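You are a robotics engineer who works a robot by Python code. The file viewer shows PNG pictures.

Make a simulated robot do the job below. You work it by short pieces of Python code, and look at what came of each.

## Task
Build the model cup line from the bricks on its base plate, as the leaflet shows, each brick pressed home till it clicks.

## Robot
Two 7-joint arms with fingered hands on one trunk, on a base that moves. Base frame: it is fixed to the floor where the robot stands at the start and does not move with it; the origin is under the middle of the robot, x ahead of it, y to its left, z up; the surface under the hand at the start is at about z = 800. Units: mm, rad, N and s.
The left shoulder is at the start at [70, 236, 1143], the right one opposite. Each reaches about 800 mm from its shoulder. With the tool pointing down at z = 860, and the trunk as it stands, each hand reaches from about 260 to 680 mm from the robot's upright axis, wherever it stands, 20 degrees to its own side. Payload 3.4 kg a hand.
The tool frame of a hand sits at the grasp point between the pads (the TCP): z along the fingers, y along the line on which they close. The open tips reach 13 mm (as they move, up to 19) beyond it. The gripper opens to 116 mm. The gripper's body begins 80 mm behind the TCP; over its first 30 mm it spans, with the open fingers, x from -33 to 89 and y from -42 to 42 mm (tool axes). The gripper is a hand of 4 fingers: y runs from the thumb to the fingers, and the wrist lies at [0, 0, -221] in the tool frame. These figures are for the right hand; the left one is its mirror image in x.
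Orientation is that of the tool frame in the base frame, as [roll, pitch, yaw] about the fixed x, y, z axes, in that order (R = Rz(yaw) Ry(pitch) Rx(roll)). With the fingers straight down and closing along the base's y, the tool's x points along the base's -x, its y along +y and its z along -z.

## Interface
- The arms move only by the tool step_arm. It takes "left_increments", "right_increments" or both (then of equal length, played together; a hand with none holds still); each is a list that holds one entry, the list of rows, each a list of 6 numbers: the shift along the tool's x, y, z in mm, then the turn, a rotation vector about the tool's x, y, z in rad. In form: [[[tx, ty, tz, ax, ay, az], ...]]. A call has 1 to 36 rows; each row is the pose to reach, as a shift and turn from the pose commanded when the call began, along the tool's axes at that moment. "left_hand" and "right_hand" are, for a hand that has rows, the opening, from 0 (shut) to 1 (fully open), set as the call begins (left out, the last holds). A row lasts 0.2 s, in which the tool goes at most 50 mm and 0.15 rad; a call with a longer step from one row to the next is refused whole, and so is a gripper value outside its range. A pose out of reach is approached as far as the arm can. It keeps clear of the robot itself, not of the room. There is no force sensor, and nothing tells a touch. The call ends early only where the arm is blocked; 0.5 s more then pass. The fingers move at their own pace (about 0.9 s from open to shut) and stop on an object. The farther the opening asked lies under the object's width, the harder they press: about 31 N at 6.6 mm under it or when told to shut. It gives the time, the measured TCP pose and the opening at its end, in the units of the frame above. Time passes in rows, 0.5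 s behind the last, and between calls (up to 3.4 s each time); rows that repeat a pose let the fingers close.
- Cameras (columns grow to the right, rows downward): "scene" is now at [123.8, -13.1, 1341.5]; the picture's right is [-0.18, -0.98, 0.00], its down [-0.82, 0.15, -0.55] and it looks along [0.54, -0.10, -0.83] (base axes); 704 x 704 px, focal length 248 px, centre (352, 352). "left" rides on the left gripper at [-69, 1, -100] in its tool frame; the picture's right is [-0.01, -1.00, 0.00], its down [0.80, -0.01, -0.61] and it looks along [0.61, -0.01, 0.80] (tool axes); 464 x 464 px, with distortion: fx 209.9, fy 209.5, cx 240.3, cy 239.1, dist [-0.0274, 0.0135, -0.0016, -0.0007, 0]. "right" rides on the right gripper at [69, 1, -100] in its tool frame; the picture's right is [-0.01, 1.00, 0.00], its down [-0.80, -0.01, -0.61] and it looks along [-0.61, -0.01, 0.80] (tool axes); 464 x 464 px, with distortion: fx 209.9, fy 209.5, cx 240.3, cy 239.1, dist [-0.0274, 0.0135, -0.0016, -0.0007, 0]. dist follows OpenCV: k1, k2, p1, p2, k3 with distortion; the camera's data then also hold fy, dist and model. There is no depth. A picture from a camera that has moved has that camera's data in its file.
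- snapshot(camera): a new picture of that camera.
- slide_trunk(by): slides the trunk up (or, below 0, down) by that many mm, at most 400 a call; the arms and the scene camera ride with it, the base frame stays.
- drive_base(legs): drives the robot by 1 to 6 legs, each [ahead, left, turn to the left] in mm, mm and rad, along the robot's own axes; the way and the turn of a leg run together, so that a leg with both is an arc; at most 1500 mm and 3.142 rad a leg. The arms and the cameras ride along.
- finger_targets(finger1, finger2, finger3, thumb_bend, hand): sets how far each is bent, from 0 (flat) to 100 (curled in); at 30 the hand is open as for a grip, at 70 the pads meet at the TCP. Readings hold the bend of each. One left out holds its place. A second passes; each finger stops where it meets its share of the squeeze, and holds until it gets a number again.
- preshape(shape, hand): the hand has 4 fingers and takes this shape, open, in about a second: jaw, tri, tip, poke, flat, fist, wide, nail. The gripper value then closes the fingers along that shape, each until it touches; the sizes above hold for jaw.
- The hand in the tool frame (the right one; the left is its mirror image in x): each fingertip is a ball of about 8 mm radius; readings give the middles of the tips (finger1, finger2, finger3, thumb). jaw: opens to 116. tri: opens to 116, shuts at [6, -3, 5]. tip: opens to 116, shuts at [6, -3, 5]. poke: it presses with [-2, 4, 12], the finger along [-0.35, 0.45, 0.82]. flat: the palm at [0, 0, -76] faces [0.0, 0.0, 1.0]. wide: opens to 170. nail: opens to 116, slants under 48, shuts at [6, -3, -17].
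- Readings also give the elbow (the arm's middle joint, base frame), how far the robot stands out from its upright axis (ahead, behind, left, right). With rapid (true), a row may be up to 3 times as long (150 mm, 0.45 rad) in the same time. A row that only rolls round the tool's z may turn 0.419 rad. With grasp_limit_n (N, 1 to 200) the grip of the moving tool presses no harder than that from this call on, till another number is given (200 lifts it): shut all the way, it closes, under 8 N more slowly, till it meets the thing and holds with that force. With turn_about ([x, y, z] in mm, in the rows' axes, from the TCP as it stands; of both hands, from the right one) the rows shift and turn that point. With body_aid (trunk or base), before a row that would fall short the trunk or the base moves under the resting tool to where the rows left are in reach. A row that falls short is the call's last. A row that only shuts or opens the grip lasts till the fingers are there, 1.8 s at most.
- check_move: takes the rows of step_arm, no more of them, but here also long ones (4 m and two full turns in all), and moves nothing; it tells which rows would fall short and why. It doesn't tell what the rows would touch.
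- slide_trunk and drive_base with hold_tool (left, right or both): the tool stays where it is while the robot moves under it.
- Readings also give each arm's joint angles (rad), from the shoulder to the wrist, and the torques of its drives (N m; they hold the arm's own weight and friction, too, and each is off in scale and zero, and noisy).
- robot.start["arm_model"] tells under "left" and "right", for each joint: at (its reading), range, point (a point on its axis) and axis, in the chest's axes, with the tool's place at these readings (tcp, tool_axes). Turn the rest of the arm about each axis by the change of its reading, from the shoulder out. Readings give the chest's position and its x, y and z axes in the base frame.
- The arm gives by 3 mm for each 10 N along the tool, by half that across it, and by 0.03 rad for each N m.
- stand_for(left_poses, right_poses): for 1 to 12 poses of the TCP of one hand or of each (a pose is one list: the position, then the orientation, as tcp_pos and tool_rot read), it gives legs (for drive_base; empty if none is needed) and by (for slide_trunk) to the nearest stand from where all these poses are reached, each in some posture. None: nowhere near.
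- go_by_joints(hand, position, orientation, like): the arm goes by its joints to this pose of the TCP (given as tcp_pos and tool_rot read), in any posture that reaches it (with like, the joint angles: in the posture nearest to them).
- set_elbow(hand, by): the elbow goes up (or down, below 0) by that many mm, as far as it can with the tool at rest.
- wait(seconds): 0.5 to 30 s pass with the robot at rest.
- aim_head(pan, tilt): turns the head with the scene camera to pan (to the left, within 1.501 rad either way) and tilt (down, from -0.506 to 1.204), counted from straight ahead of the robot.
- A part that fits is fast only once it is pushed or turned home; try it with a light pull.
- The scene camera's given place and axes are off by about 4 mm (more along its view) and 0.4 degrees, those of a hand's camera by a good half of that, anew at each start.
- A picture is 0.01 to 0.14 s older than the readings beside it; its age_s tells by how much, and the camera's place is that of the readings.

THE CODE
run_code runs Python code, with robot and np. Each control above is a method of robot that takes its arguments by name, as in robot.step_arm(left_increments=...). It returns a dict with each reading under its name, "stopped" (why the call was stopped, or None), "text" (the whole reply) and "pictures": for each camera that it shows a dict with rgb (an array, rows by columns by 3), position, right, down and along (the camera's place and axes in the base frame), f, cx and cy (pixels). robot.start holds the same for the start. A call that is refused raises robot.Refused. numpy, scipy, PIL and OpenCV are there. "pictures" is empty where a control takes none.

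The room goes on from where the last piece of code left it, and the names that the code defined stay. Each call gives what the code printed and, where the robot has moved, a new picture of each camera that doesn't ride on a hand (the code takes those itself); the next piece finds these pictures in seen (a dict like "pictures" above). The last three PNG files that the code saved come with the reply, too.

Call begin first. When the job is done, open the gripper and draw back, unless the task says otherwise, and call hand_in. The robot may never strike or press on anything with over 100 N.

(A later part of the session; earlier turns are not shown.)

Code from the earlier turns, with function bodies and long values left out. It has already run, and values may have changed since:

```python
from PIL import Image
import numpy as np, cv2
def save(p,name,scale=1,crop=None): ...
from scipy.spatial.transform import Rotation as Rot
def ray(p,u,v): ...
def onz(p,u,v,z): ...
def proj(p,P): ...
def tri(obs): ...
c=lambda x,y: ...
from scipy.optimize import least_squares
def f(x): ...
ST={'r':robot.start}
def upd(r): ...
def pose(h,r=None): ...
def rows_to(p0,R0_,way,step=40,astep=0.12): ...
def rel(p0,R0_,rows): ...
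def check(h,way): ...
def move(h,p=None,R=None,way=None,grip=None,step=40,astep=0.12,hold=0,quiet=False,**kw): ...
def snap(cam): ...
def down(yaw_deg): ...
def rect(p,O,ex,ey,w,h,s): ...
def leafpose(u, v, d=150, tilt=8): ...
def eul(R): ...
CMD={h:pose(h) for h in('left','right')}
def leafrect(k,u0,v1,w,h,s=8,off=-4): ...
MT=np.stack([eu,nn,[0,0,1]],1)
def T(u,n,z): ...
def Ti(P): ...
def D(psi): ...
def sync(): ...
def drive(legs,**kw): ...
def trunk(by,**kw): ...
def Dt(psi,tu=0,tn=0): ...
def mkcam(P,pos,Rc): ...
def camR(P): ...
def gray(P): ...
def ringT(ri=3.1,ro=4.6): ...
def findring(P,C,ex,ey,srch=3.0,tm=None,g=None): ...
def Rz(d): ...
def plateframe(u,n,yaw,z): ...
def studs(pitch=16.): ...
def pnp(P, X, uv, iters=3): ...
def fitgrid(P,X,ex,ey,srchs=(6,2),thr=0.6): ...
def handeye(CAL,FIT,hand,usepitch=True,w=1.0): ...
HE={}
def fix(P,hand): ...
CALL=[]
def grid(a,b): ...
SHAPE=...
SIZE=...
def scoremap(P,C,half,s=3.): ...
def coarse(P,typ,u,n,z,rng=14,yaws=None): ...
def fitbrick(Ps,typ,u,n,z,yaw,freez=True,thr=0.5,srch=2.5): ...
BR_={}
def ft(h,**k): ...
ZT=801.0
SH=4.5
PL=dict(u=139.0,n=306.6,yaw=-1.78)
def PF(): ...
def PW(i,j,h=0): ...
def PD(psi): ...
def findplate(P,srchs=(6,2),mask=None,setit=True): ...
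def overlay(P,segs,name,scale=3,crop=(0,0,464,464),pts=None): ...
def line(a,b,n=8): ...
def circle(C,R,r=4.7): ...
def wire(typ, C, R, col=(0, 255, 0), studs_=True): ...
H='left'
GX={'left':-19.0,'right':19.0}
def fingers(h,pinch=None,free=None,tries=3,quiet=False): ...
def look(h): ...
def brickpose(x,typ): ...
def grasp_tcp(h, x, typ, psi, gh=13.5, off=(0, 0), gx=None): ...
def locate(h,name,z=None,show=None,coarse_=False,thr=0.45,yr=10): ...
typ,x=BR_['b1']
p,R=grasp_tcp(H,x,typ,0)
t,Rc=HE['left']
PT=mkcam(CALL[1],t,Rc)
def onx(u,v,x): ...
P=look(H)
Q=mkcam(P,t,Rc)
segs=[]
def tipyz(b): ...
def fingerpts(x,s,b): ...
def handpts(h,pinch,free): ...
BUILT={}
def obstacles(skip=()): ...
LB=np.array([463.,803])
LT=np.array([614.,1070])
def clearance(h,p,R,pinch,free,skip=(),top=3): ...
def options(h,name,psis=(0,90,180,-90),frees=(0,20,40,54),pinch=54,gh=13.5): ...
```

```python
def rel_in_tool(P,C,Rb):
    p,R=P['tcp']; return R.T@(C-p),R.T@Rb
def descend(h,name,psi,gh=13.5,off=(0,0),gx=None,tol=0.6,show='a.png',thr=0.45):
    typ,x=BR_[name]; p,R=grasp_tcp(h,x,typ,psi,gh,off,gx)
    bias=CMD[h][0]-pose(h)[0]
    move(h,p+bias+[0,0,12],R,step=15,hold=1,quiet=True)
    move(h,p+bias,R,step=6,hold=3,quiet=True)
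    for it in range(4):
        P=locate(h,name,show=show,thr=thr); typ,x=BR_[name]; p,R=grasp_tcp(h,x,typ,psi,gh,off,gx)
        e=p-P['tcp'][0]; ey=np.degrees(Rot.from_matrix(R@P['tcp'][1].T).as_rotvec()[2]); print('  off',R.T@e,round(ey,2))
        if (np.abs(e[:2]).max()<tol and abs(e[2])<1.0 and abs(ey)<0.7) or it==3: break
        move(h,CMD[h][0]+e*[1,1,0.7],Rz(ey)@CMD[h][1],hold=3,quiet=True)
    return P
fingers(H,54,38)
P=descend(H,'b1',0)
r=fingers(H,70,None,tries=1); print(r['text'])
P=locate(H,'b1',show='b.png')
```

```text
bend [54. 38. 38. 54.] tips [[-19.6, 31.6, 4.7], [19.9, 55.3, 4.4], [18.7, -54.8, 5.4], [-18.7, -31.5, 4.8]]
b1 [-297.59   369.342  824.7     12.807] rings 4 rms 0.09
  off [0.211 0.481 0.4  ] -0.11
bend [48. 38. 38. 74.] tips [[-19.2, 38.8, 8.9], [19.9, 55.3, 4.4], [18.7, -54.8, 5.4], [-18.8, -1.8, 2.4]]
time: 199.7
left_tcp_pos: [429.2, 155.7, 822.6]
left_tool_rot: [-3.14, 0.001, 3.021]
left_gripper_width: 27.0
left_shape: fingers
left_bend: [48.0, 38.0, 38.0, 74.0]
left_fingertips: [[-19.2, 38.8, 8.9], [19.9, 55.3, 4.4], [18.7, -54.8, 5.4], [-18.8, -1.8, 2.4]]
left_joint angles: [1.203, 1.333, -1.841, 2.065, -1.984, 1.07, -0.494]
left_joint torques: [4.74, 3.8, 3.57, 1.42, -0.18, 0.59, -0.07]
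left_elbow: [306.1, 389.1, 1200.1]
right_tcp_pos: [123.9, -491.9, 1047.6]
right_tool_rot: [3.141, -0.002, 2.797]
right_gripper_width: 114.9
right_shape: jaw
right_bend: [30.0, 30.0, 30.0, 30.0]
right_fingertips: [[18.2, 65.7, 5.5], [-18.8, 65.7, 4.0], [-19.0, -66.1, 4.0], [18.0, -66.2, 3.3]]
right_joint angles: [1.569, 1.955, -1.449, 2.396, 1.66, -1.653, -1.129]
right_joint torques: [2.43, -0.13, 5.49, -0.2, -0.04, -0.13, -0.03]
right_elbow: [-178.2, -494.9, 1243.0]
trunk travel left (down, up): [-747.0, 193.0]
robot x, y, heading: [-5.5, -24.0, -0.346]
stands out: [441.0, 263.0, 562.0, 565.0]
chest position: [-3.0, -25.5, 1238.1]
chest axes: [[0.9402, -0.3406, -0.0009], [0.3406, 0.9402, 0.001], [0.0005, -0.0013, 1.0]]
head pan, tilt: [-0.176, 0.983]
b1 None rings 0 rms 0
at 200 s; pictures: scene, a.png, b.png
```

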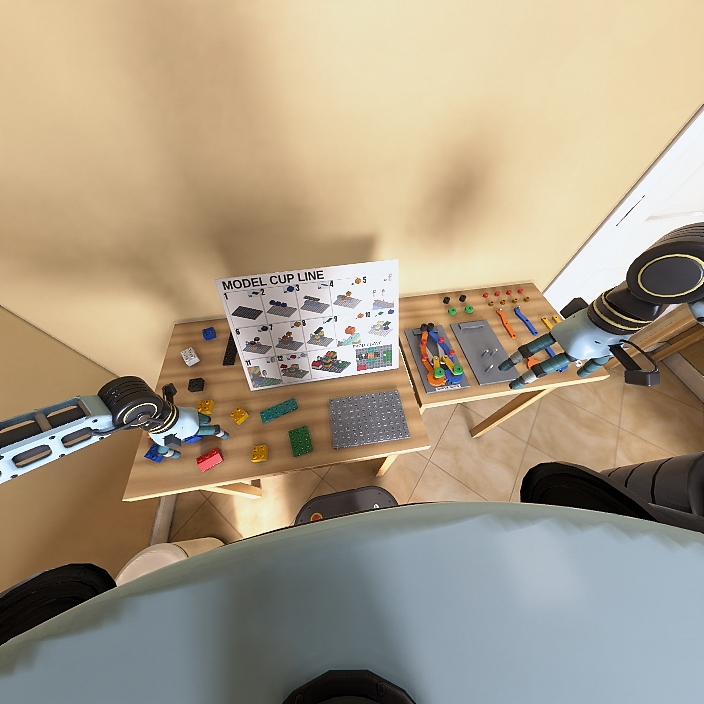

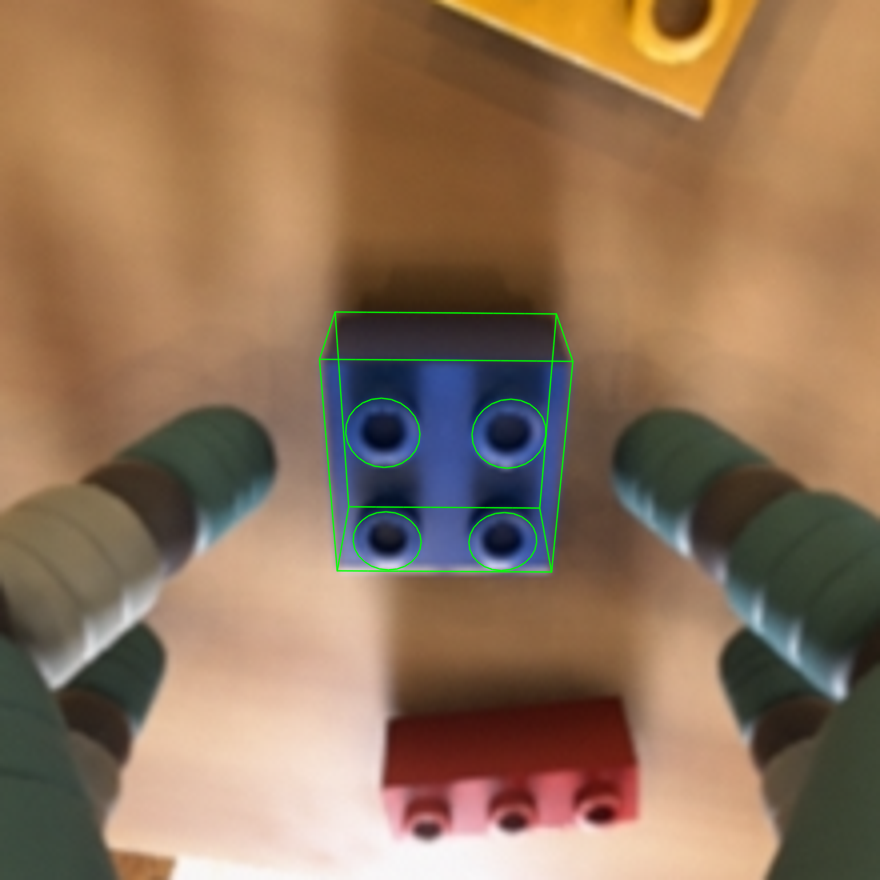

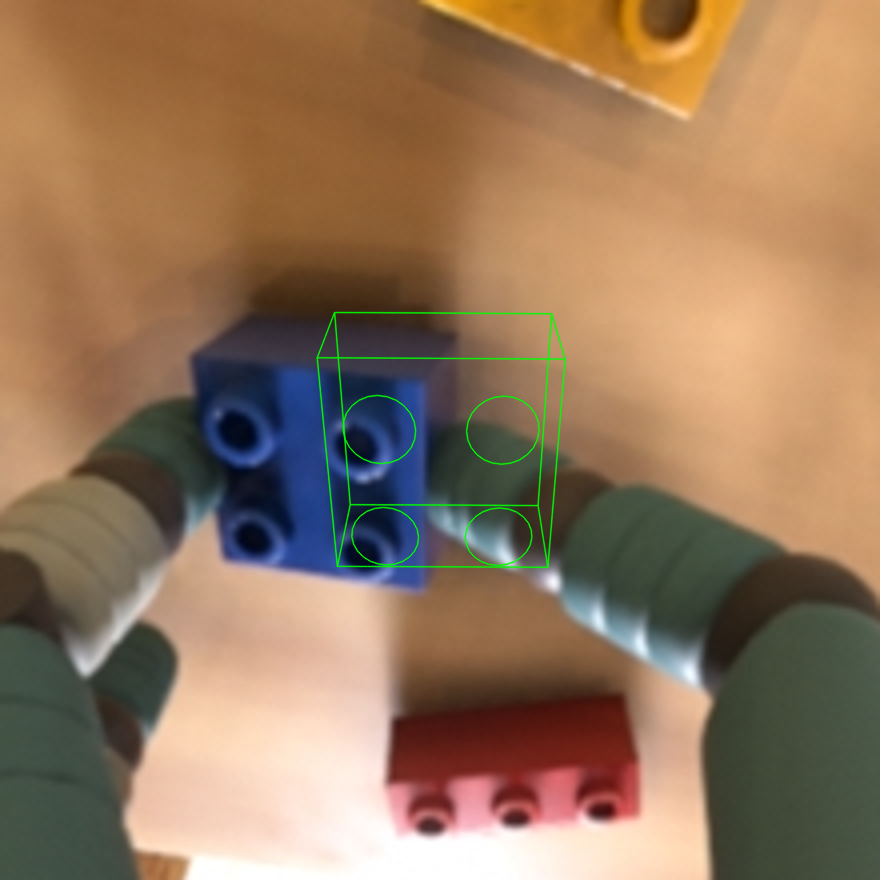

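```python
r=move(H,grip=0.62,hold=5); print(r['left_bend'],r['left_fingertips'])
move(H,CMD[H][0]+[0,0,35],step=15,hold=2)
typ,x=BR_['b1']; x[:2]+=-16*np.array([np.cos(np.radians(13)),np.sin(np.radians(13))])
P=locate(H,'b1',show='a.png',coarse_=True,yr=20)
options(H,'b1',frees=(54,60,64))
```

```text
left at [428.9 157.5 819.3] err [ 1.3 -0.2 -1.8] rot err [-0.     0.001  0.   ] w 72.8
[45.0, 45.0, 45.0, 45.0] [[-18.8, 44.9, 4.5], [19.2, 44.0, 4.6], [19.3, -44.9, 4.3], [-18.9, -44.2, 4.7]]
left at [429.4 157.1 855.2] err [ 1.8 -0.6 -0.9] rot err [-0.     0.001  0.   ] w 72.5
b1 [-314.212  365.272  824.7     12.355] rings 4 rms 0.06
0 12 [(54, (12.4, 'red')), (60, (13.5, 'red')), (64, (14.3, 'red'))]
90 102 [(54, (-1.1, 'y3')), (60, (4.8, 'y3')), (64, (8.6, 'y3'))]
180 192 [(54, (-1.8, 'y3')), (60, (0.5, 'y3')), (64, (2.1, 'y3'))]
-90 -78 [(54, (12.8, 'y3')), (60, (12.8, 'y3')), (64, (12.8, 'y3'))]
at 203 s; pictures: scene, a.png
```

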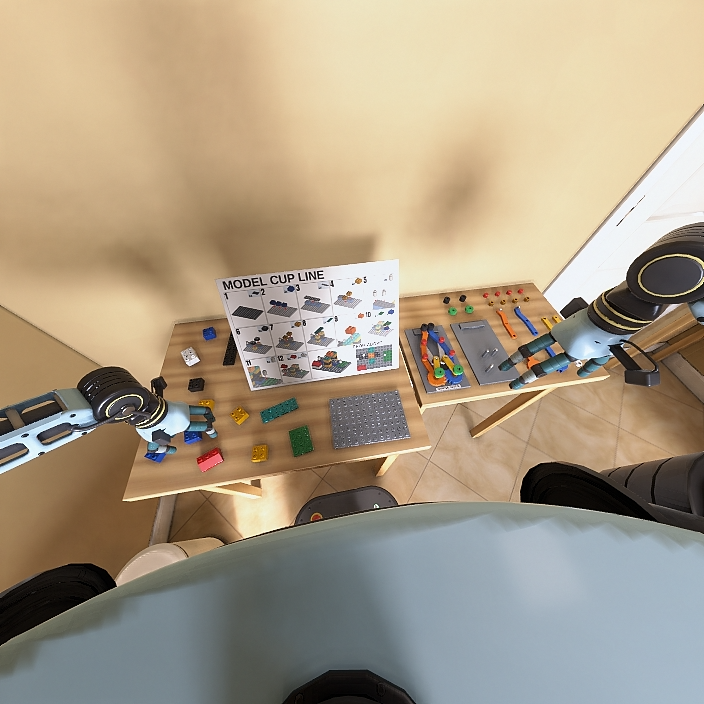

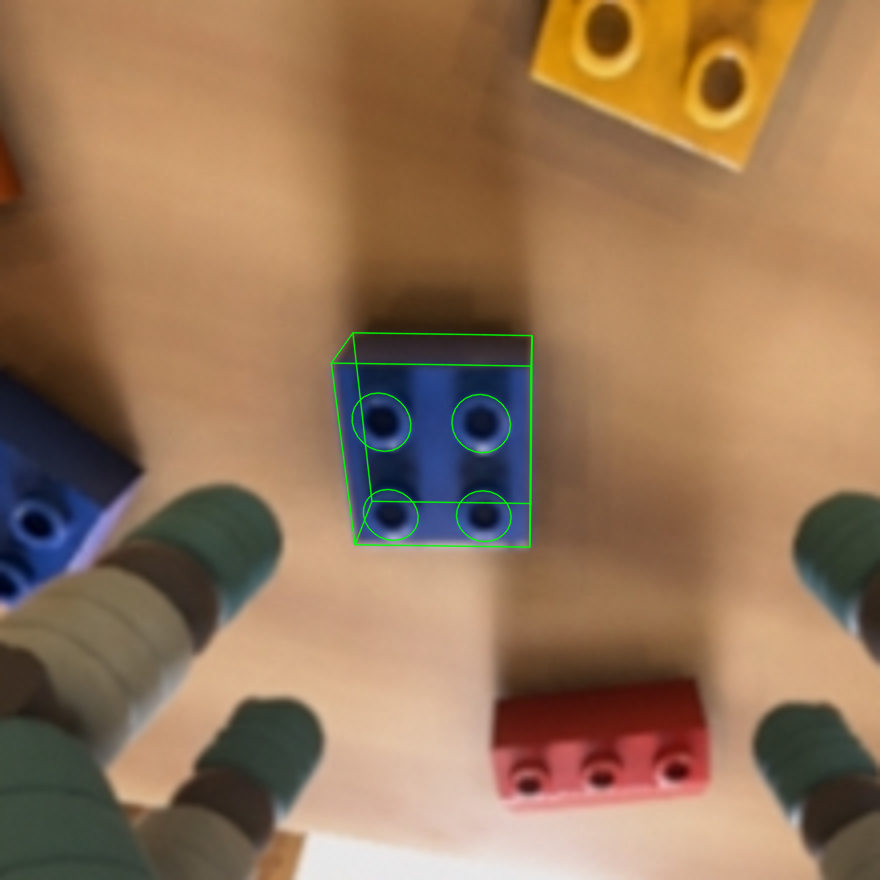

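```python
def grip(h,w,hold=4,**kw):
    r=move(h,grip=w/116.,hold=hold,quiet=True,**kw); print('grip',w,'->',r[h+'_gripper_width'],r[h+'_fingertips'],'z',r[h+'_tcp_pos'][2]); return r
typ,x=BR_['b1']; p,R=grasp_tcp(H,x,typ,0)
move(H,p+[0,0,35],R,grip=46/116,hold=3)
P=descend(H,'b1',0)
ims=[]
for w in (34,29,25):
    grip(H,w); P=look(H); C,Rb=brickpose(BR_['b1'][1],'22'); ims.append(overlay(P,wire('22',C,Rb),None,3,(150,110,330,290)))
Image.fromarray(np.hstack(ims)).save('b.png')
```

```text
left at [433.5 175.3 853.9] err [ 2.7 -0.2 -0.6] rot err [-0.002  0.     0.001] w 45.1
b1 [-315.571  363.575  824.7     12.392] rings 4 rms 0.19
  off [-0.835  0.42   0.4  ] -0.01
b1 [-313.705  365.079  824.7     12.422] rings 4 rms 0.12
  off [ 0.42  -0.115 -1.   ] 0.02
b1 [-314.358  365.173  824.7     12.634] rings 4 rms 0.07
  off [-0.211  0.482 -0.1  ] 0.23
grip 34 -> 33.9 [[-18.6, 25.4, 5.1], [18.9, 23.2, 5.3], [19.5, -25.0, 4.4], [-18.8, -26.2, 5.0]] z 819.4
grip 29 -> 27.0 [[-18.9, 22.9, 5.3], [18.8, 18.6, 4.0], [18.7, -19.1, 4.0], [-19.0, -23.7, 4.6]] z 819.4
grip 25 -> 24.7 [[-18.5, 22.6, 4.7], [19.4, 15.1, 3.5], [18.9, -15.4, 2.9], [-19.3, -22.2, 5.0]] z 819.5
at 213 s; pictures: scene, a.png, b.png
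```

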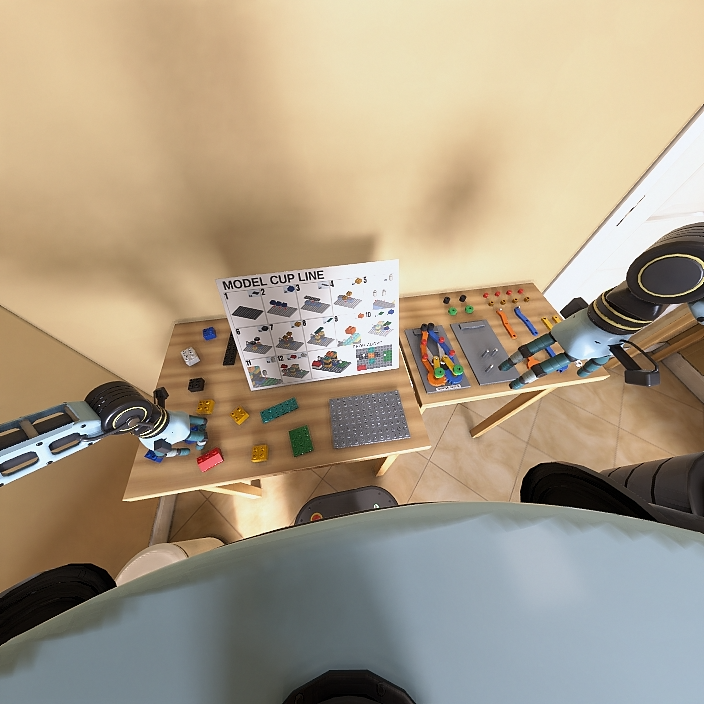

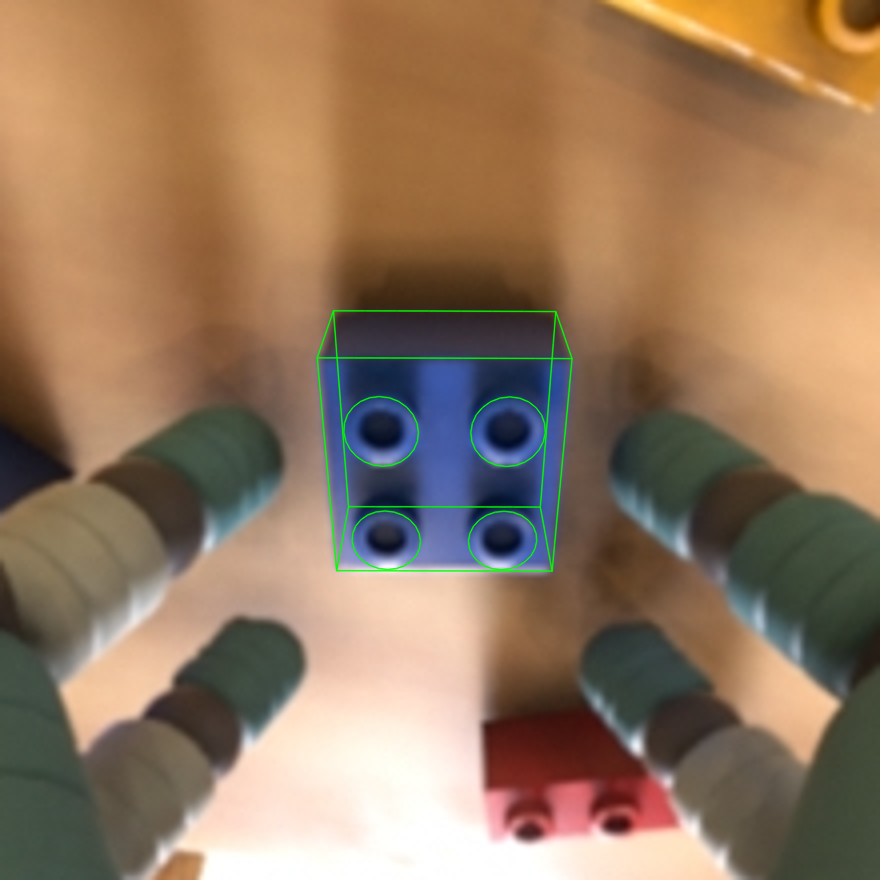

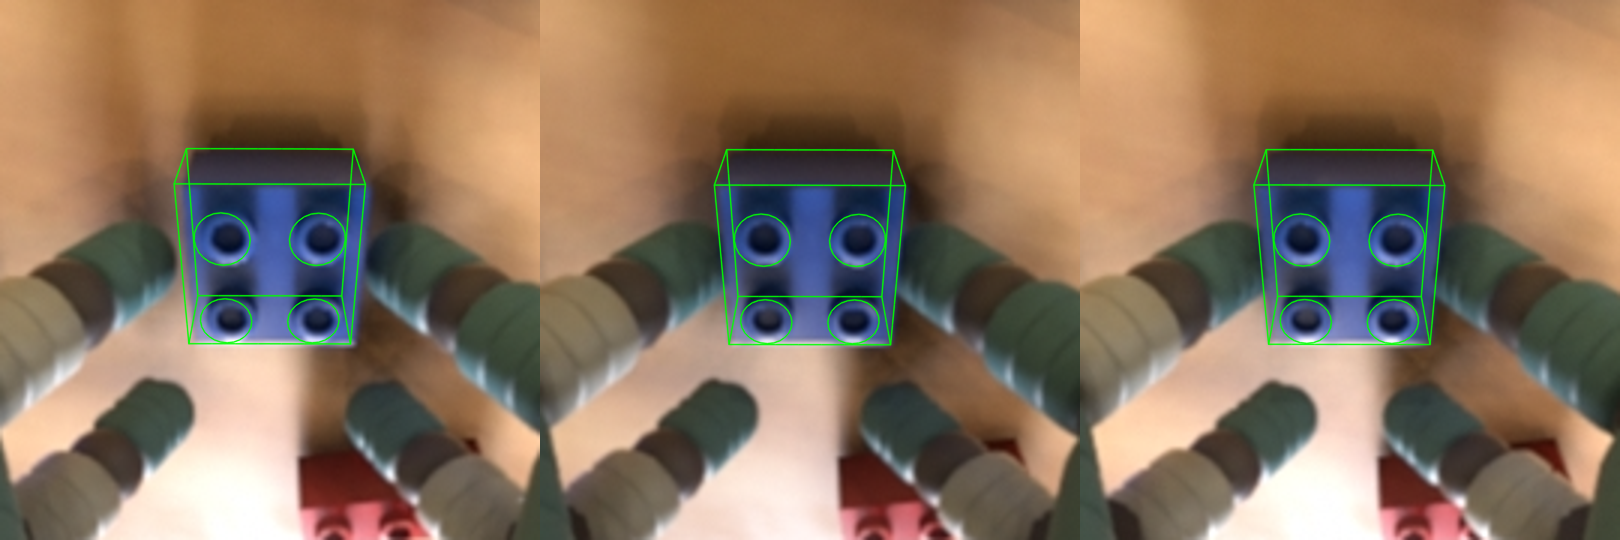

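```python
P=locate(H,'b1'); HELD=dict(name='b1',typ='22'); HELD['c'],HELD['R']=rel_in_tool(P,*brickpose(BR_['b1'][1],'22'))
print(HELD)
def toolcam(P,h): return mkcam(P,*HE[h])
def heldrings(P,h,thr=0.45):
    Q=toolcam(P,h); typ=HELD['typ']; X=HELD['c']+(SHAPE[typ]+[0,0,SIZE[typ][2]+SH])@HELD['R'].T
    return [findring(Q,x,HELD['R'][:,0],HELD['R'][:,1],3) for x in X]
def heldview(P,h,scale=3): return overlay(toolcam(P,h),wire(HELD['typ'],HELD['c'],HELD['R']),None,scale,(150,110,330,290))
def showrings(P,h): print([None if a is None else (a[2].round(2).tolist(),round(a[1],2)) for a in heldrings(P,h)])
ims=[]
move(H,CMD[H][0]+[0,0,5],step=3,hold=2); P=look(H); showrings(P,H); ims.append(heldview(P,H))
fingers(H,None,40); P=look(H); showrings(P,H); ims.append(heldview(P,H))
upd(robot.wait(seconds=3)); P=look(H); showrings(P,H); ims.append(heldview(P,H)); print(ST['r']['left_fingertips'])
Image.fromarray(np.hstack(ims)).save('b.png')
```

```text
b1 [-314.219  365.115  824.7     12.553] rings 4 rms 0.15
{'name': 'b1', 'typ': '22', 'c': array([-18.998,   0.652,  18.499]), 'R': array([[-0.003, -1.   ,  0.   ],
       [-1.   ,  0.003, -0.002],
       [ 0.002, -0.   , -1.   ]])}
left at [430.3 175.3 824.5] err [ 1.7 -0.6 -1. ] rot err [-0.002  0.     0.001] w 25.8
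[([-0.03, -0.15], 0.53), ([0.03, 0.17], 0.8), ([0.1, -0.26], 0.65), ([0.05, -0.11], 0.78)]
bend [61. 41. 41. 60.] tips [[-18.5, 22.6, 4.7], [18.5, 50.2, 5.9], [19.2, -50.2, 4.8], [-19.8, -22.4, 5.3]]
[([0.29, -0.02], 0.54), ([0.29, 0.23], 0.8), ([0.3, -0.2], 0.64), ([0.3, 0.02], 0.78)]
[([0.29, -0.02], 0.54), ([0.29, 0.22], 0.8), ([0.31, -0.18], 0.64), ([0.3, 0.02], 0.78)]
[[-18.5, 22.6, 4.7], [19.4, 51.2, 4.5], [18.8, -50.5, 4.8], [-19.8, -22.4, 5.3]]
at 219 s; pictures: scene, b.png
```

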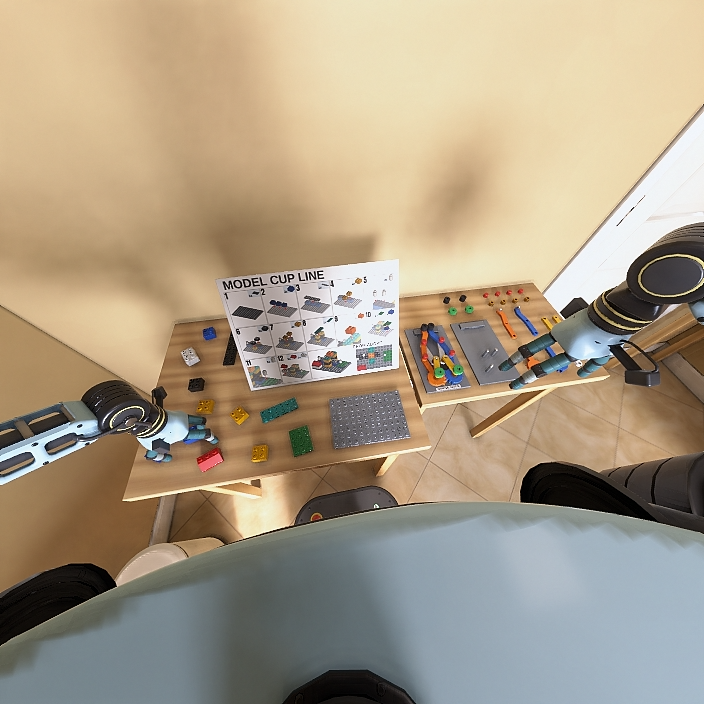

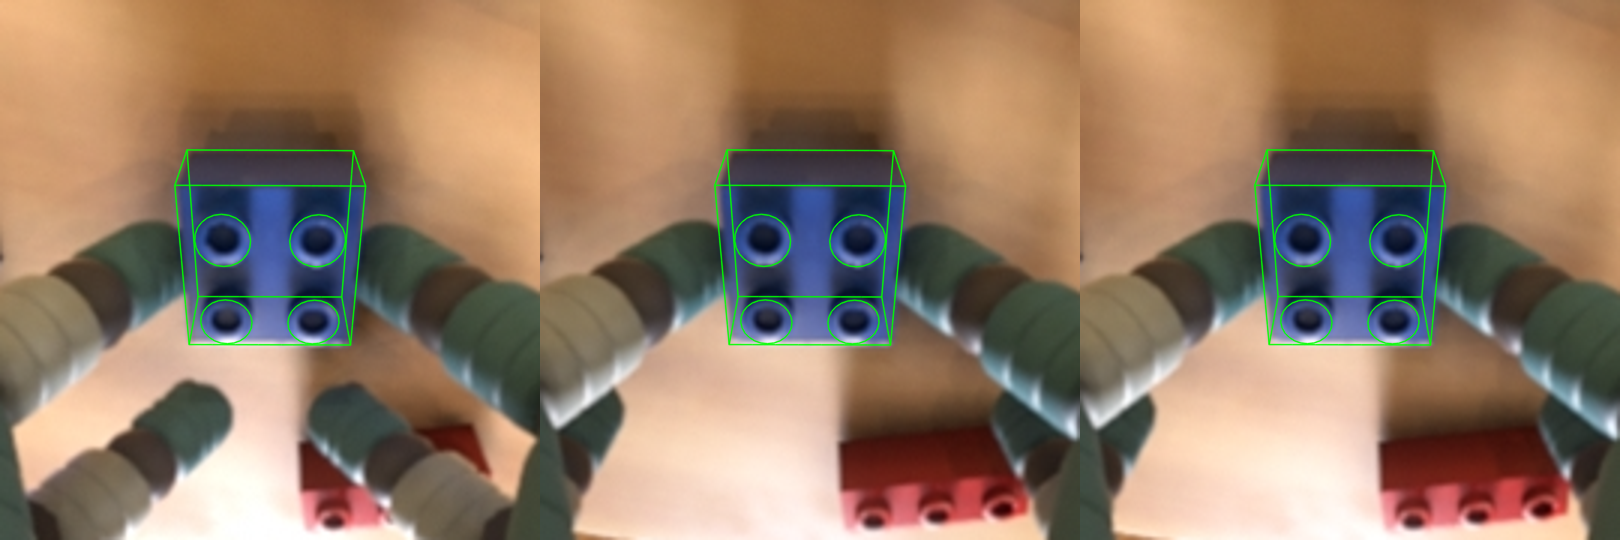

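```python
def modelstuds():
    # all stud tops that are not covered, in plate coordinates (origin: plate centre, top face)
    X=[s+[0,0,SH] for s in studs()]
    for nme,(typ,i,j,h0,yaw) in BUILT.items():
        C=np.array([(i-6)*16,(j-4)*16,h0]); a,b,hh=SIZE[typ]; Rb=Rz(yaw)
        X=[x for x in X if not (np.all(np.abs((x-C)@Rb)[:2]<[a*8,b*8]) and x[2]<h0+hh)]
        X+=[C+Rb@s+[0,0,hh+SH] for s in SHAPE[typ]]
    return np.array(X)
def seg_hits_box(o,X,C,Rb,a,b,hh,pad=0):
    o2=(o-C)@Rb; X2=(X-C)@Rb; d=X2-o2
    lo=np.array([-a-pad,-b-pad,0]);hi=np.array([a+pad,b+pad,hh])
    with np.errstate(divide='ignore',invalid='ignore'):
        t1=(lo-o2)/d;t2=(hi-o2)/d
    tn=np.minimum(t1,t2).max(1);tf=np.maximum(t1,t2).min(1)
    return (tn<tf)&(tn<0.985)&(tf>0)
def visible(P,h,X,held=True):
    o=P['position']; ok=np.ones(len(X),bool); c0,Rp=PF()
    for nme,(typ,i,j,h0,yaw) in BUILT.items():
        a,b,hh=SIZE[typ]; ok&=~seg_hits_box(o,X,PW(i,j,h0),Rp@Rz(yaw),a*8,b*8,hh,3)
    p,R=P['tcp']
    if held and HELD:
        a,b,hh=SIZE[HELD['typ']]; ok&=~seg_hits_box(o,X,p+R@HELD['c'],R@HELD['R'],a*8,b*8,hh+SH,4)
    bd=ST['r'][h+'_bend']; hp=handpts(h,bd[0],bd[1])[:76]; W=p+hp[:,:3]@R.T
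    d=X-o; L=np.linalg.norm(d,axis=1); d=d/L[:,None]; tt=d@(W-o).T
    dist=np.sqrt(np.maximum(((W-o)**2).sum(1)[None]-tt**2,0))
    ok&=~((dist<hp[:,3]+3)&(tt<L[:,None]+5)).any(1)
    ok&=proj(P,X)[:,1]<335
    return ok
def platefit(P,h,srchs=(4,1.6),quiet=False,thr=0.55):
    c0,Rp=PF(); X=c0+modelstuds()@Rp.T; X=X[visible(P,h,X)]
    Q,ks,uv,e=fitgrid(P,X,Rp[:,0],Rp[:,1],srchs,thr)
    Rd=camR(P)@camR(Q).T; c1=P['position']+Rd@(c0-Q['position']); R1=MT.T@Rd@Rp
    g=Ti(c1); yaw=np.degrees(np.arctan2(R1[1,0],R1[0,0]))
    if not quiet: print('  plate',g.round(1),round(yaw,2),'studs',len(ks),'/',len(X),'rms',round(float(np.sqrt((e**2).mean())),2))
    return Q,(g,yaw,len(ks),len(X))
def updheld(P,h,thr=0.45):
    a=heldrings(P,h); S=SHAPE[HELD['typ']][:,:2]
    k=[n for n,v in enumerate(a) if v is not None and v[1]>thr]
    if len(k)<min(2,len(S)): print('  held rings not found',a); return False
    O=np.array([a[n][2] for n in k]); S=S[k]
    if len(k)>1:
        A=np.zeros((2*len(k),3)); A[0::2,0]=1;A[1::2,1]=1;A[0::2,2]=-S[:,1];A[1::2,2]=S[:,0]
        x=least_squares(lambda x:A@x-O.ravel(),np.zeros(3),loss='soft_l1',f_scale=0.2).x
    else: x=np.r_[O[0],0]
    HELD['c']=HELD['c']+HELD['R']@np.array([x[0],x[1],0]); HELD['R']=HELD['R']@Rz(np.degrees(x[2]))
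    if np.abs(x[:2]).max()>0.3 or abs(x[2])>0.02: print('  held moved',x[:2].round(2),round(np.degrees(x[2]),1))
    return True
def measure(h,tgt,show=None,updh=True,quiet=False):
    i,j,h0,yaw=tgt; P=look(h)
    if updh: updheld(P,h)
    Q,info=platefit(P,h,quiet=quiet); t,Rc=HE[h]
    Rt=camR(Q)@Rc.T; pt=Q['position']-Rt@t
    C=pt+Rt@HELD['c']; Rb=Rt@HELD['R']; c0,Rp=PF()
    e=Rp.T@(C-PW(i,j,h0)); rv=np.degrees(Rot.from_matrix(Rp.T@Rb@Rz(yaw).T).as_rotvec())
    print('  brick-target',e.round(2),'rot',rv.round(1),'lag z',round(P['tcp'][0][2]-CMD[h][0][2],1))
    if show:
        uv=proj(Q,C+[0,0,10])[0].astype(int); w=120; x0,y0=np.clip(uv-w,0,464-2*w)
        X=c0+modelstuds()@Rp.T; X=X[visible(P,h,X)]
        overlay(Q,wire(HELD['typ'],C,Rb)+wire(HELD['typ'],PW(i,j,h0),Rp@Rz(yaw),(255,0,0),False)[::(3 if HELD['typ']!='cup' else 2)]+[(circle(x,Rp),(255,255,0)) for x in X],show,4,(x0,y0,x0+2*w,y0+2*w))
    if info[2]>=12: PL.update(u=info[0][0],n=info[0][1],yaw=info[1])
    return e,rv,P
def place_tcp(tgt,dz):
    i,j,h0,yaw=tgt; c0,Rp=PF()
    Rt=Rp@Rz(yaw)@HELD['R'].T; ps=np.degrees(np.arctan2(-Rt[1,0],-Rt[0,0])); R=down(ps)
    return PW(i,j,h0+dz)-R@HELD['c'],R
def yaw_for(psi):
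    # yaw of the held brick on the plate when the tool stands at psi (multiple of 90)
    Rb=D(psi).T@D(psi); M=MT.T@D(psi)@HELD['R']; return int(np.round(np.degrees(np.arctan2(M[1,0],M[0,0]))/90)*90)
def align(h,tgt,dz,tol=0.35,show='a.png',n=6):
    for it in range(n):
        e,rv,P=measure(h,tgt,show,quiet=it>0)
        if (np.abs(e[:2]).max()<tol and abs(rv[2])<0.6 and abs(e[2]-dz)<1.2) or it==n-1: break
        c0,Rp=PF(); p,R=CMD[h]; R2=Rz(-rv[2])@R
        d=-Rp@np.array([e[0],e[1],(e[2]-dz)*(0.8 if abs(e[2]-dz)>0.8 else 0)])
        move(h,p+R@HELD['c']+d-R2@HELD['c'],R2,step=10,hold=3,quiet=True)
    return e,rv
tgt=(1,5,0,yaw_for(-90)); print(tgt)
p,R=place_tcp(tgt,45)
move(H,way=[(CMD[H][0]+[0,0,70],CMD[H][1]),(p+[0,0,30],R),(p,R)],step=30,hold=3)
e,rv,P=measure(H,tgt,'a.png')
```

```text
(1, 5, 0, -90)
left at [ 323.1 -142.2  871.3] err [ 1.5 -2.   0.4] rot err [-0.003 -0.002  0.   ] w 28.6
  held moved [0.47 0.62] -1.1
  plate [121.2 330.6 807.9] -2.78 studs 39 / 88 rms 0.15
  brick-target [ 2.9   1.13 45.09] rot [ 0.1  0.  -1.2] lag z 0.4
at 224 s; pictures: scene, a.png
```

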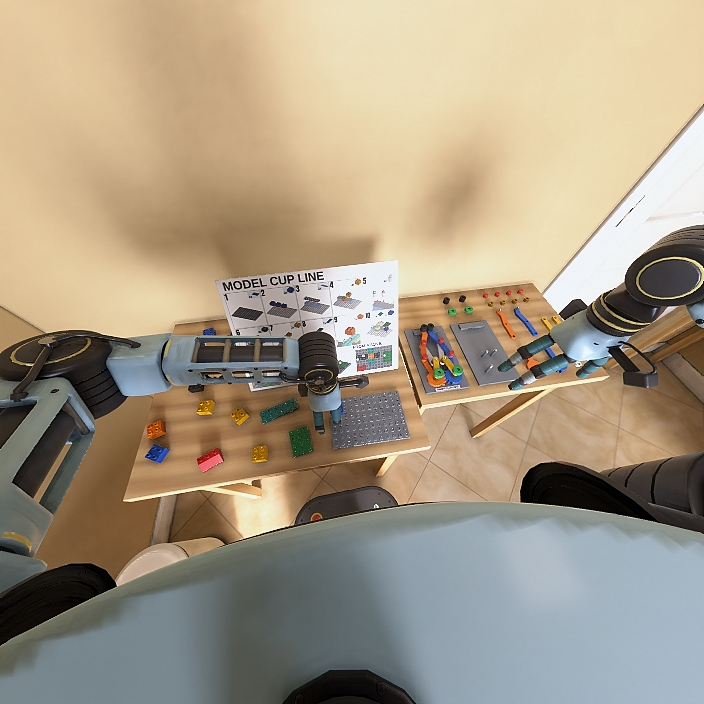

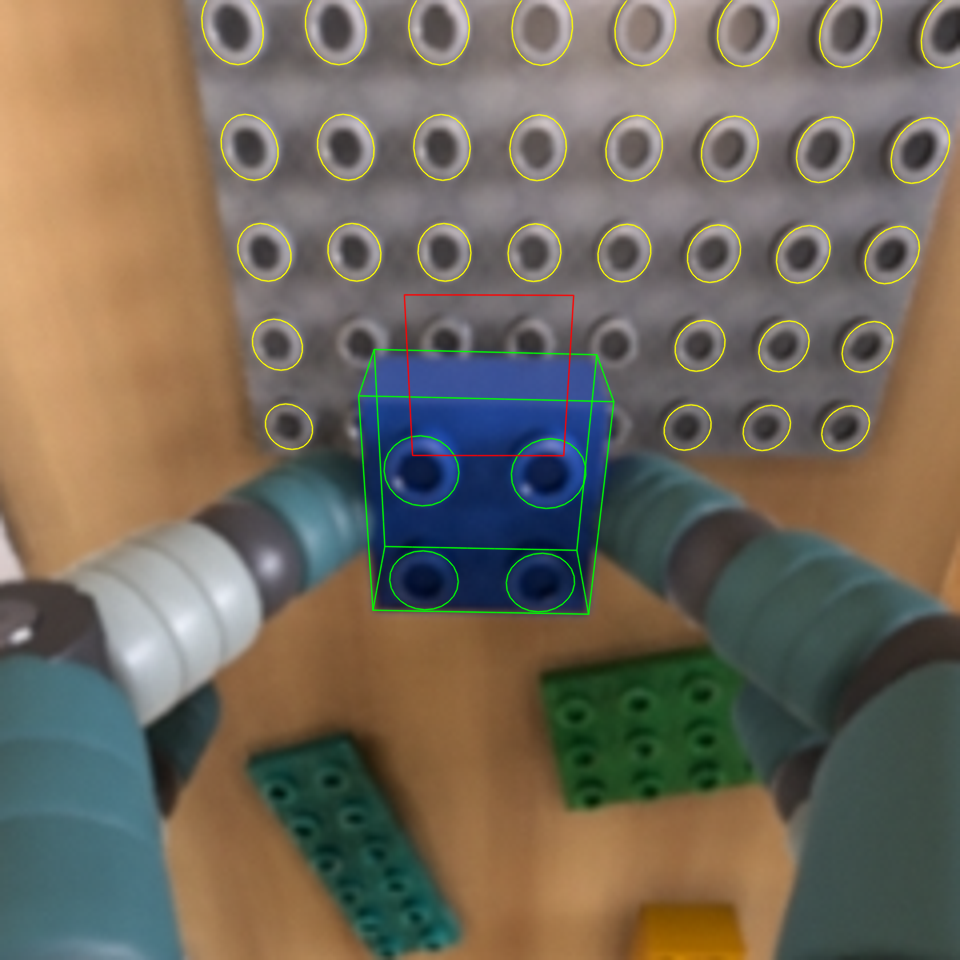

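```python
def boxedges(typ):
    a,b,h=SIZE[typ]; a=a*8-0.15; b=b*8-0.15
    if typ=='slope':
        prof=[(-b,0),(b,0),(b,h),(SLP[0],h),(-b,SLP[1])]
    else: prof=[(-b,0),(b,0),(b,h),(-b,h)]
    n=len(prof); nr=[]
    for k in range(n):
        d=np.array(prof[(k+1)%n])-prof[k]; v=np.array([0,d[1],-d[0]]); nr.append(v/np.linalg.norm(v))
    E=[]
    for k in range(n):
        p,q=prof[k],prof[(k+1)%n]
        E.append((np.array([-a,*p]),np.array([a,*p]),nr[k-1],nr[k]))
        for s in(-1,1): E.append((np.array([s*a,*p]),np.array([s*a,*q]),np.array([s,0,0.]),nr[k]))
    return E
SLP=[0.,3.5]
def logrgb(P):
    if 'lg' not in P: P['lg']=np.sqrt(P['rgb'].astype(np.float32)+4)
    return P['lg']
def edgesamples(Q,typ,C,R,occ=None):
    o=R.T@(Q['position']-C); S=[];Tn=[];Wt=[]
    if typ=='cup':
        r=7.85; d=np.hypot(o[0],o[1]); a0=np.arctan2(o[1],o[0]); ta=np.arccos(min(r/max(d,1e-3),1))
        for a in np.linspace(-ta*.9,ta*.9,14)+a0: S.append([r*np.cos(a),r*np.sin(a),0]);Tn.append([-np.sin(a),np.cos(a),0]);Wt.append(1)
        for a in np.linspace(0,2*np.pi,28,endpoint=False)+a0:
            S.append([r*np.cos(a),r*np.sin(a),19.2]);Tn.append([-np.sin(a),np.cos(a),0]);Wt.append(0.5 if np.cos(a-a0)>np.cos(ta) else 1)
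        for a in (a0-ta,a0+ta):
            for z in np.linspace(2,17,6): S.append([r*np.cos(a),r*np.sin(a),z]);Tn.append([0,0,1]);Wt.append(1)
    else:
        for p,q,n1,n2 in boxedges(typ):
            v=o-(p+q)/2; v/=np.linalg.norm(v); v1,v2=v@n1,v@n2
            if max(v1,v2)<0.06: continue
            sil=min(v1,v2)<0.0
            if not sil and min(v1,v2)<0.1: continue
            L=np.linalg.norm(q-p); n=max(2,int(L/2.5))
            for t in (np.arange(n)+.5)/n:
                if min(t,1-t)*L<1.5: continue
                S.append(p+(q-p)*t);Tn.append((q-p)/L);Wt.append(1 if sil else 0.5)
    S,Tn,Wt=np.array(S,float),np.array(Tn,float),np.array(Wt,float)
    # drop samples hidden by the brick's own studs
    hh=SIZE[typ][2]; keep=np.ones(len(S),bool)
    for s in SHAPE[typ]:
        for zz in (hh+1.5,hh+SH):
            t=(zz-S[:,2])/(o[2]-S[:,2]); X=S+(o-S)*t[:,None]; keep&=np.hypot(X[:,0]-s[0],X[:,1]-s[1])>5.8
    if occ is not None: keep&=occ(C+S@R.T)
    return S[keep],Tn[keep],Wt[keep]
def edgeobs(Q,typ,C,R,rad,occ=None):
    S,Tn,Wt=edgesamples(Q,typ,C,R,occ)
    if len(S)==0: return S,S[:,:2],S[:,:2],Wt
    uv=proj(Q,C+S@R.T); t=proj(Q,C+(S+Tn*.3)@R.T)-uv; t/=np.linalg.norm(t,axis=1)[:,None]; nrm=np.c_[-t[:,1],t[:,0]]
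    s=np.arange(-rad-1,rad+1.01,0.25); G=0
    for k in (-1,0,1):
        X=(uv[:,None]+s[None,:,None]*nrm[:,None]+k*t[:,None]).astype(np.float32)
        G=G+cv2.remap(logrgb(Q),X[...,0],X[...,1],cv2.INTER_CUBIC)/3
    g=np.linalg.norm(G[:,6:]-G[:,:-6],axis=2); s=s[3:-3]
    gw=g*np.exp(-(s/(rad*1.3))**2/2); k=gw.argmax(1)
    off=np.zeros(len(S)); ok=np.zeros(len(S),bool)
    for n in range(len(S)):
        m=k[n]
        while 0<m<len(s)-1 and max(g[n,m-1],g[n,m+1])>g[n,m]: m+=1 if g[n,m+1]>g[n,m-1] else -1
        if 0<m<len(s)-1 and g[n,m]>0.5:
            den=g[n,m-1]-2*g[n,m]+g[n,m+1]; off[n]=s[m]+(0.125*(g[n,m-1]-g[n,m+1])/den if den<0 else 0); ok[n]=True; Wt[n]*=min(1,g[n,m]/2)
    ok&=(uv.min(1)>4)&(uv.max(1)<459)
    return S[ok],(uv+off[:,None]*nrm)[ok],nrm[ok],Wt[ok]
def edgefit(Qs,typ,C0,R0_,sig=(9,9,0.5,2,2,20),rads=(3.5,2),occs=None):
    Qs=Qs if isinstance(Qs,list) else [Qs]; occs=occs or [None]*len(Qs); x=np.zeros(6)
    po=lambda x:(C0+R0_@x[:3],R0_@Rot.from_rotvec(np.radians(x[3:])).as_matrix())
    for rad in rads:
        ob=[(Q,*edgeobs(Q,typ,*po(x),rad,oc)) for Q,oc in zip(Qs,occs)]
        def f(x):
            C,R=po(x); return np.concatenate([((proj(Q,C+S@R.T)-uv)*nr).sum(1)*w for Q,S,uv,nr,w in ob if len(S)]+[x/np.array(sig)*0.8])
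        s=least_squares(f,x,loss='soft_l1',f_scale=0.4); x=s.x
    return (*po(x),x,float(np.sqrt(np.mean(s.fun[:-6]**2))),len(s.fun)-6)
def fingerocc(P,h,tool=True):
    bd=ST['r'][h+'_bend']; hp=handpts(h,bd[0],bd[1])[:76]; p,R=(np.zeros(3),np.eye(3)) if tool else P['tcp']
    W=p+hp[:,:3]@R.T; o=p+R@HE[h][0]
    def occ(X):
        d=X-o; L=np.linalg.norm(d,axis=1); d=d/L[:,None]; tt=d@(W-o).T
        dist=np.sqrt(np.maximum(((W-o)**2).sum(1)[None]-tt**2,0))
        return ~((dist<hp[:,3]+0.3)&(tt<L[:,None]+2)).any(1)
    return occ
Q=toolcam(P,H)
for sig in [(9,9,.01,.01,.01,20),(9,9,.5,2,2,20),(9,9,9,20,20,20)]:
    C,R,x,rms,n=edgefit(Q,'22',HELD['c'],HELD['R'],sig,occs=[fingerocc(P,H)]); print(x,rms,n,C)
overlay(Q,wire('22',C,R),'a.png',8,(180,140,300,260));
```

```text
[-0.122 -0.399 -0.     0.    -0.     0.144] 0.6445615635675074 53 [-19.218   0.311  18.5  ]
[-0.025 -0.824 -1.794  1.233 -0.383  0.399] 0.3777238664074578 48 [-18.791   0.224  20.293]
[ 0.151 -0.995 -2.307  1.499 -0.999  0.686] 0.37334441775293364 47 [-18.618   0.052  20.807]
at 224 s; pictures: a.png
```

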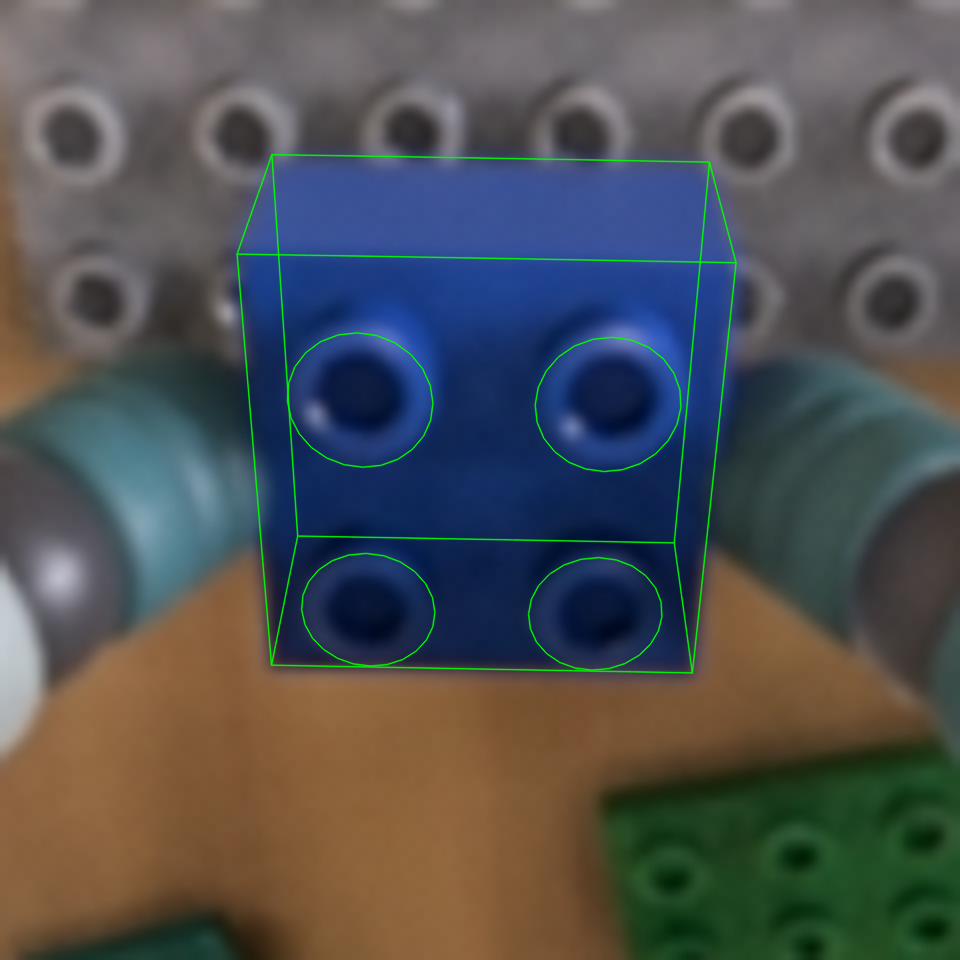

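```python
for gm in (1.0,1.5,2.2):
    Q=toolcam(P,H); a=P['rgb'].astype(np.float32); Q['lg']=(a/100)**gm*10/gm
    for sig in [(9,9,.01,.01,.01,20),(9,9,9,20,20,20)]:
        C,R,x,rms,n=edgefit(Q,'22',HELD['c'],HELD['R'],sig,occs=[fingerocc(P,H)]); print(gm,x,round(rms,2),n,C)
```

```text
1.0 [-0.081 -0.491 -0.     0.    -0.    -0.088] 0.5 53 [-19.126   0.272  18.5  ]
1.0 [ 0.008 -0.693 -1.298  1.274 -0.225  0.025] 0.32 49 [-18.923   0.188  19.797]
1.5 [-0.087 -0.451 -0.     0.     0.     0.184] 0.42 53 [-19.166   0.278  18.5  ]
1.5 [ 0.034 -0.633 -1.112  1.238 -0.227  0.079] 0.27 50 [-18.981   0.161  19.611]
2.2 [-0.08  -0.551 -0.     0.    -0.     0.215] 0.38 53 [-19.065   0.272  18.5  ]
2.2 [-0.016 -0.685 -0.84   0.902 -0.059  0.131] 0.28 51 [-18.93    0.212  19.339]
at 224 s; pictures: none, as the robot has not moved
```

```python
def logrgb(P):
    if 'lg' not in P: P['lg']=(P['rgb'].astype(np.float32)/100)**2.2*10/2.2
    return P['lg']
def updheld(P,h,sig=(9,9,0.3,1.5,1.5,20)):
    Q=toolcam(P,h)
    # start from the last estimate, with height and tilt as at the pick
    c=HELD['c'].copy(); R=HELD['R']
    if HELD.get('level',True):
        Rl=HELD['Rp']@Rz(np.degrees(Rot.from_matrix(HELD['Rp'].T@R).as_rotvec()[2]))
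        mid=c+R@[0,0,12.]; c=mid-Rl@[0,0,12.]; c[2]=HELD['zp']; R=Rl
    C,R,x,rms,n=edgefit(Q,HELD['typ'],c,R,sig,occs=[fingerocc(P,h)])
    d=C-HELD['c']; HELD['c'],HELD['R']=C,R
    if np.abs(d).max()>0.4 or rms>0.5 or np.abs(x[3:5]).max()>1.5: print('  held',C.round(2),'x',x.round(1),'rms',round(rms,2),n)
HELD['zp']=18.5; HELD['Rp']=np.array([[0,-1,0],[-1,0,0],[0,0,-1.]])
e,rv,P=measure(H,tgt)
move(H,CMD[H][0]+[-1.5,0,-30],step=10,hold=3)
align(H,tgt,7.5)
```

```text
held [-19.05   0.24  18.82] x [-0.1 -0.6 -0.3  0.6  0.   0.1] rms 0.35 53
  plate [121.2 330.6 807.9] -2.78 studs 39 / 88 rms 0.15
  brick-target [ 2.34  1.18 44.77] rot [-0.  -0.6 -1.1] lag z 0.4
left at [ 322.1 -141.3  839.5] err [ 2.  -1.1 -1.4] rot err [-0.002  0.     0.001] w 28.6
  plate [120.7 330.9 805.8] -2.75 studs 36 / 85 rms 0.18
  brick-target [ 2.02 -0.65 14.51] rot [-0.3 -0.3 -1.3] lag z -1.4
  brick-target [0.02 0.42 8.14] rot [-0.4  1.2  0.3] lag z -0.8
  brick-target [-0.31 -0.72  7.79] rot [-0.4  1.1 -0.1] lag z -0.5
  brick-target [0.38 0.35 8.17] rot [ 0.1  1.3 -0.3] lag z -2.6
  brick-target [ 0.03 -0.28  8.35] rot [-0.5  0.8  0.5] lag z -0.6
at 229 s; pictures: scene, a.png
```

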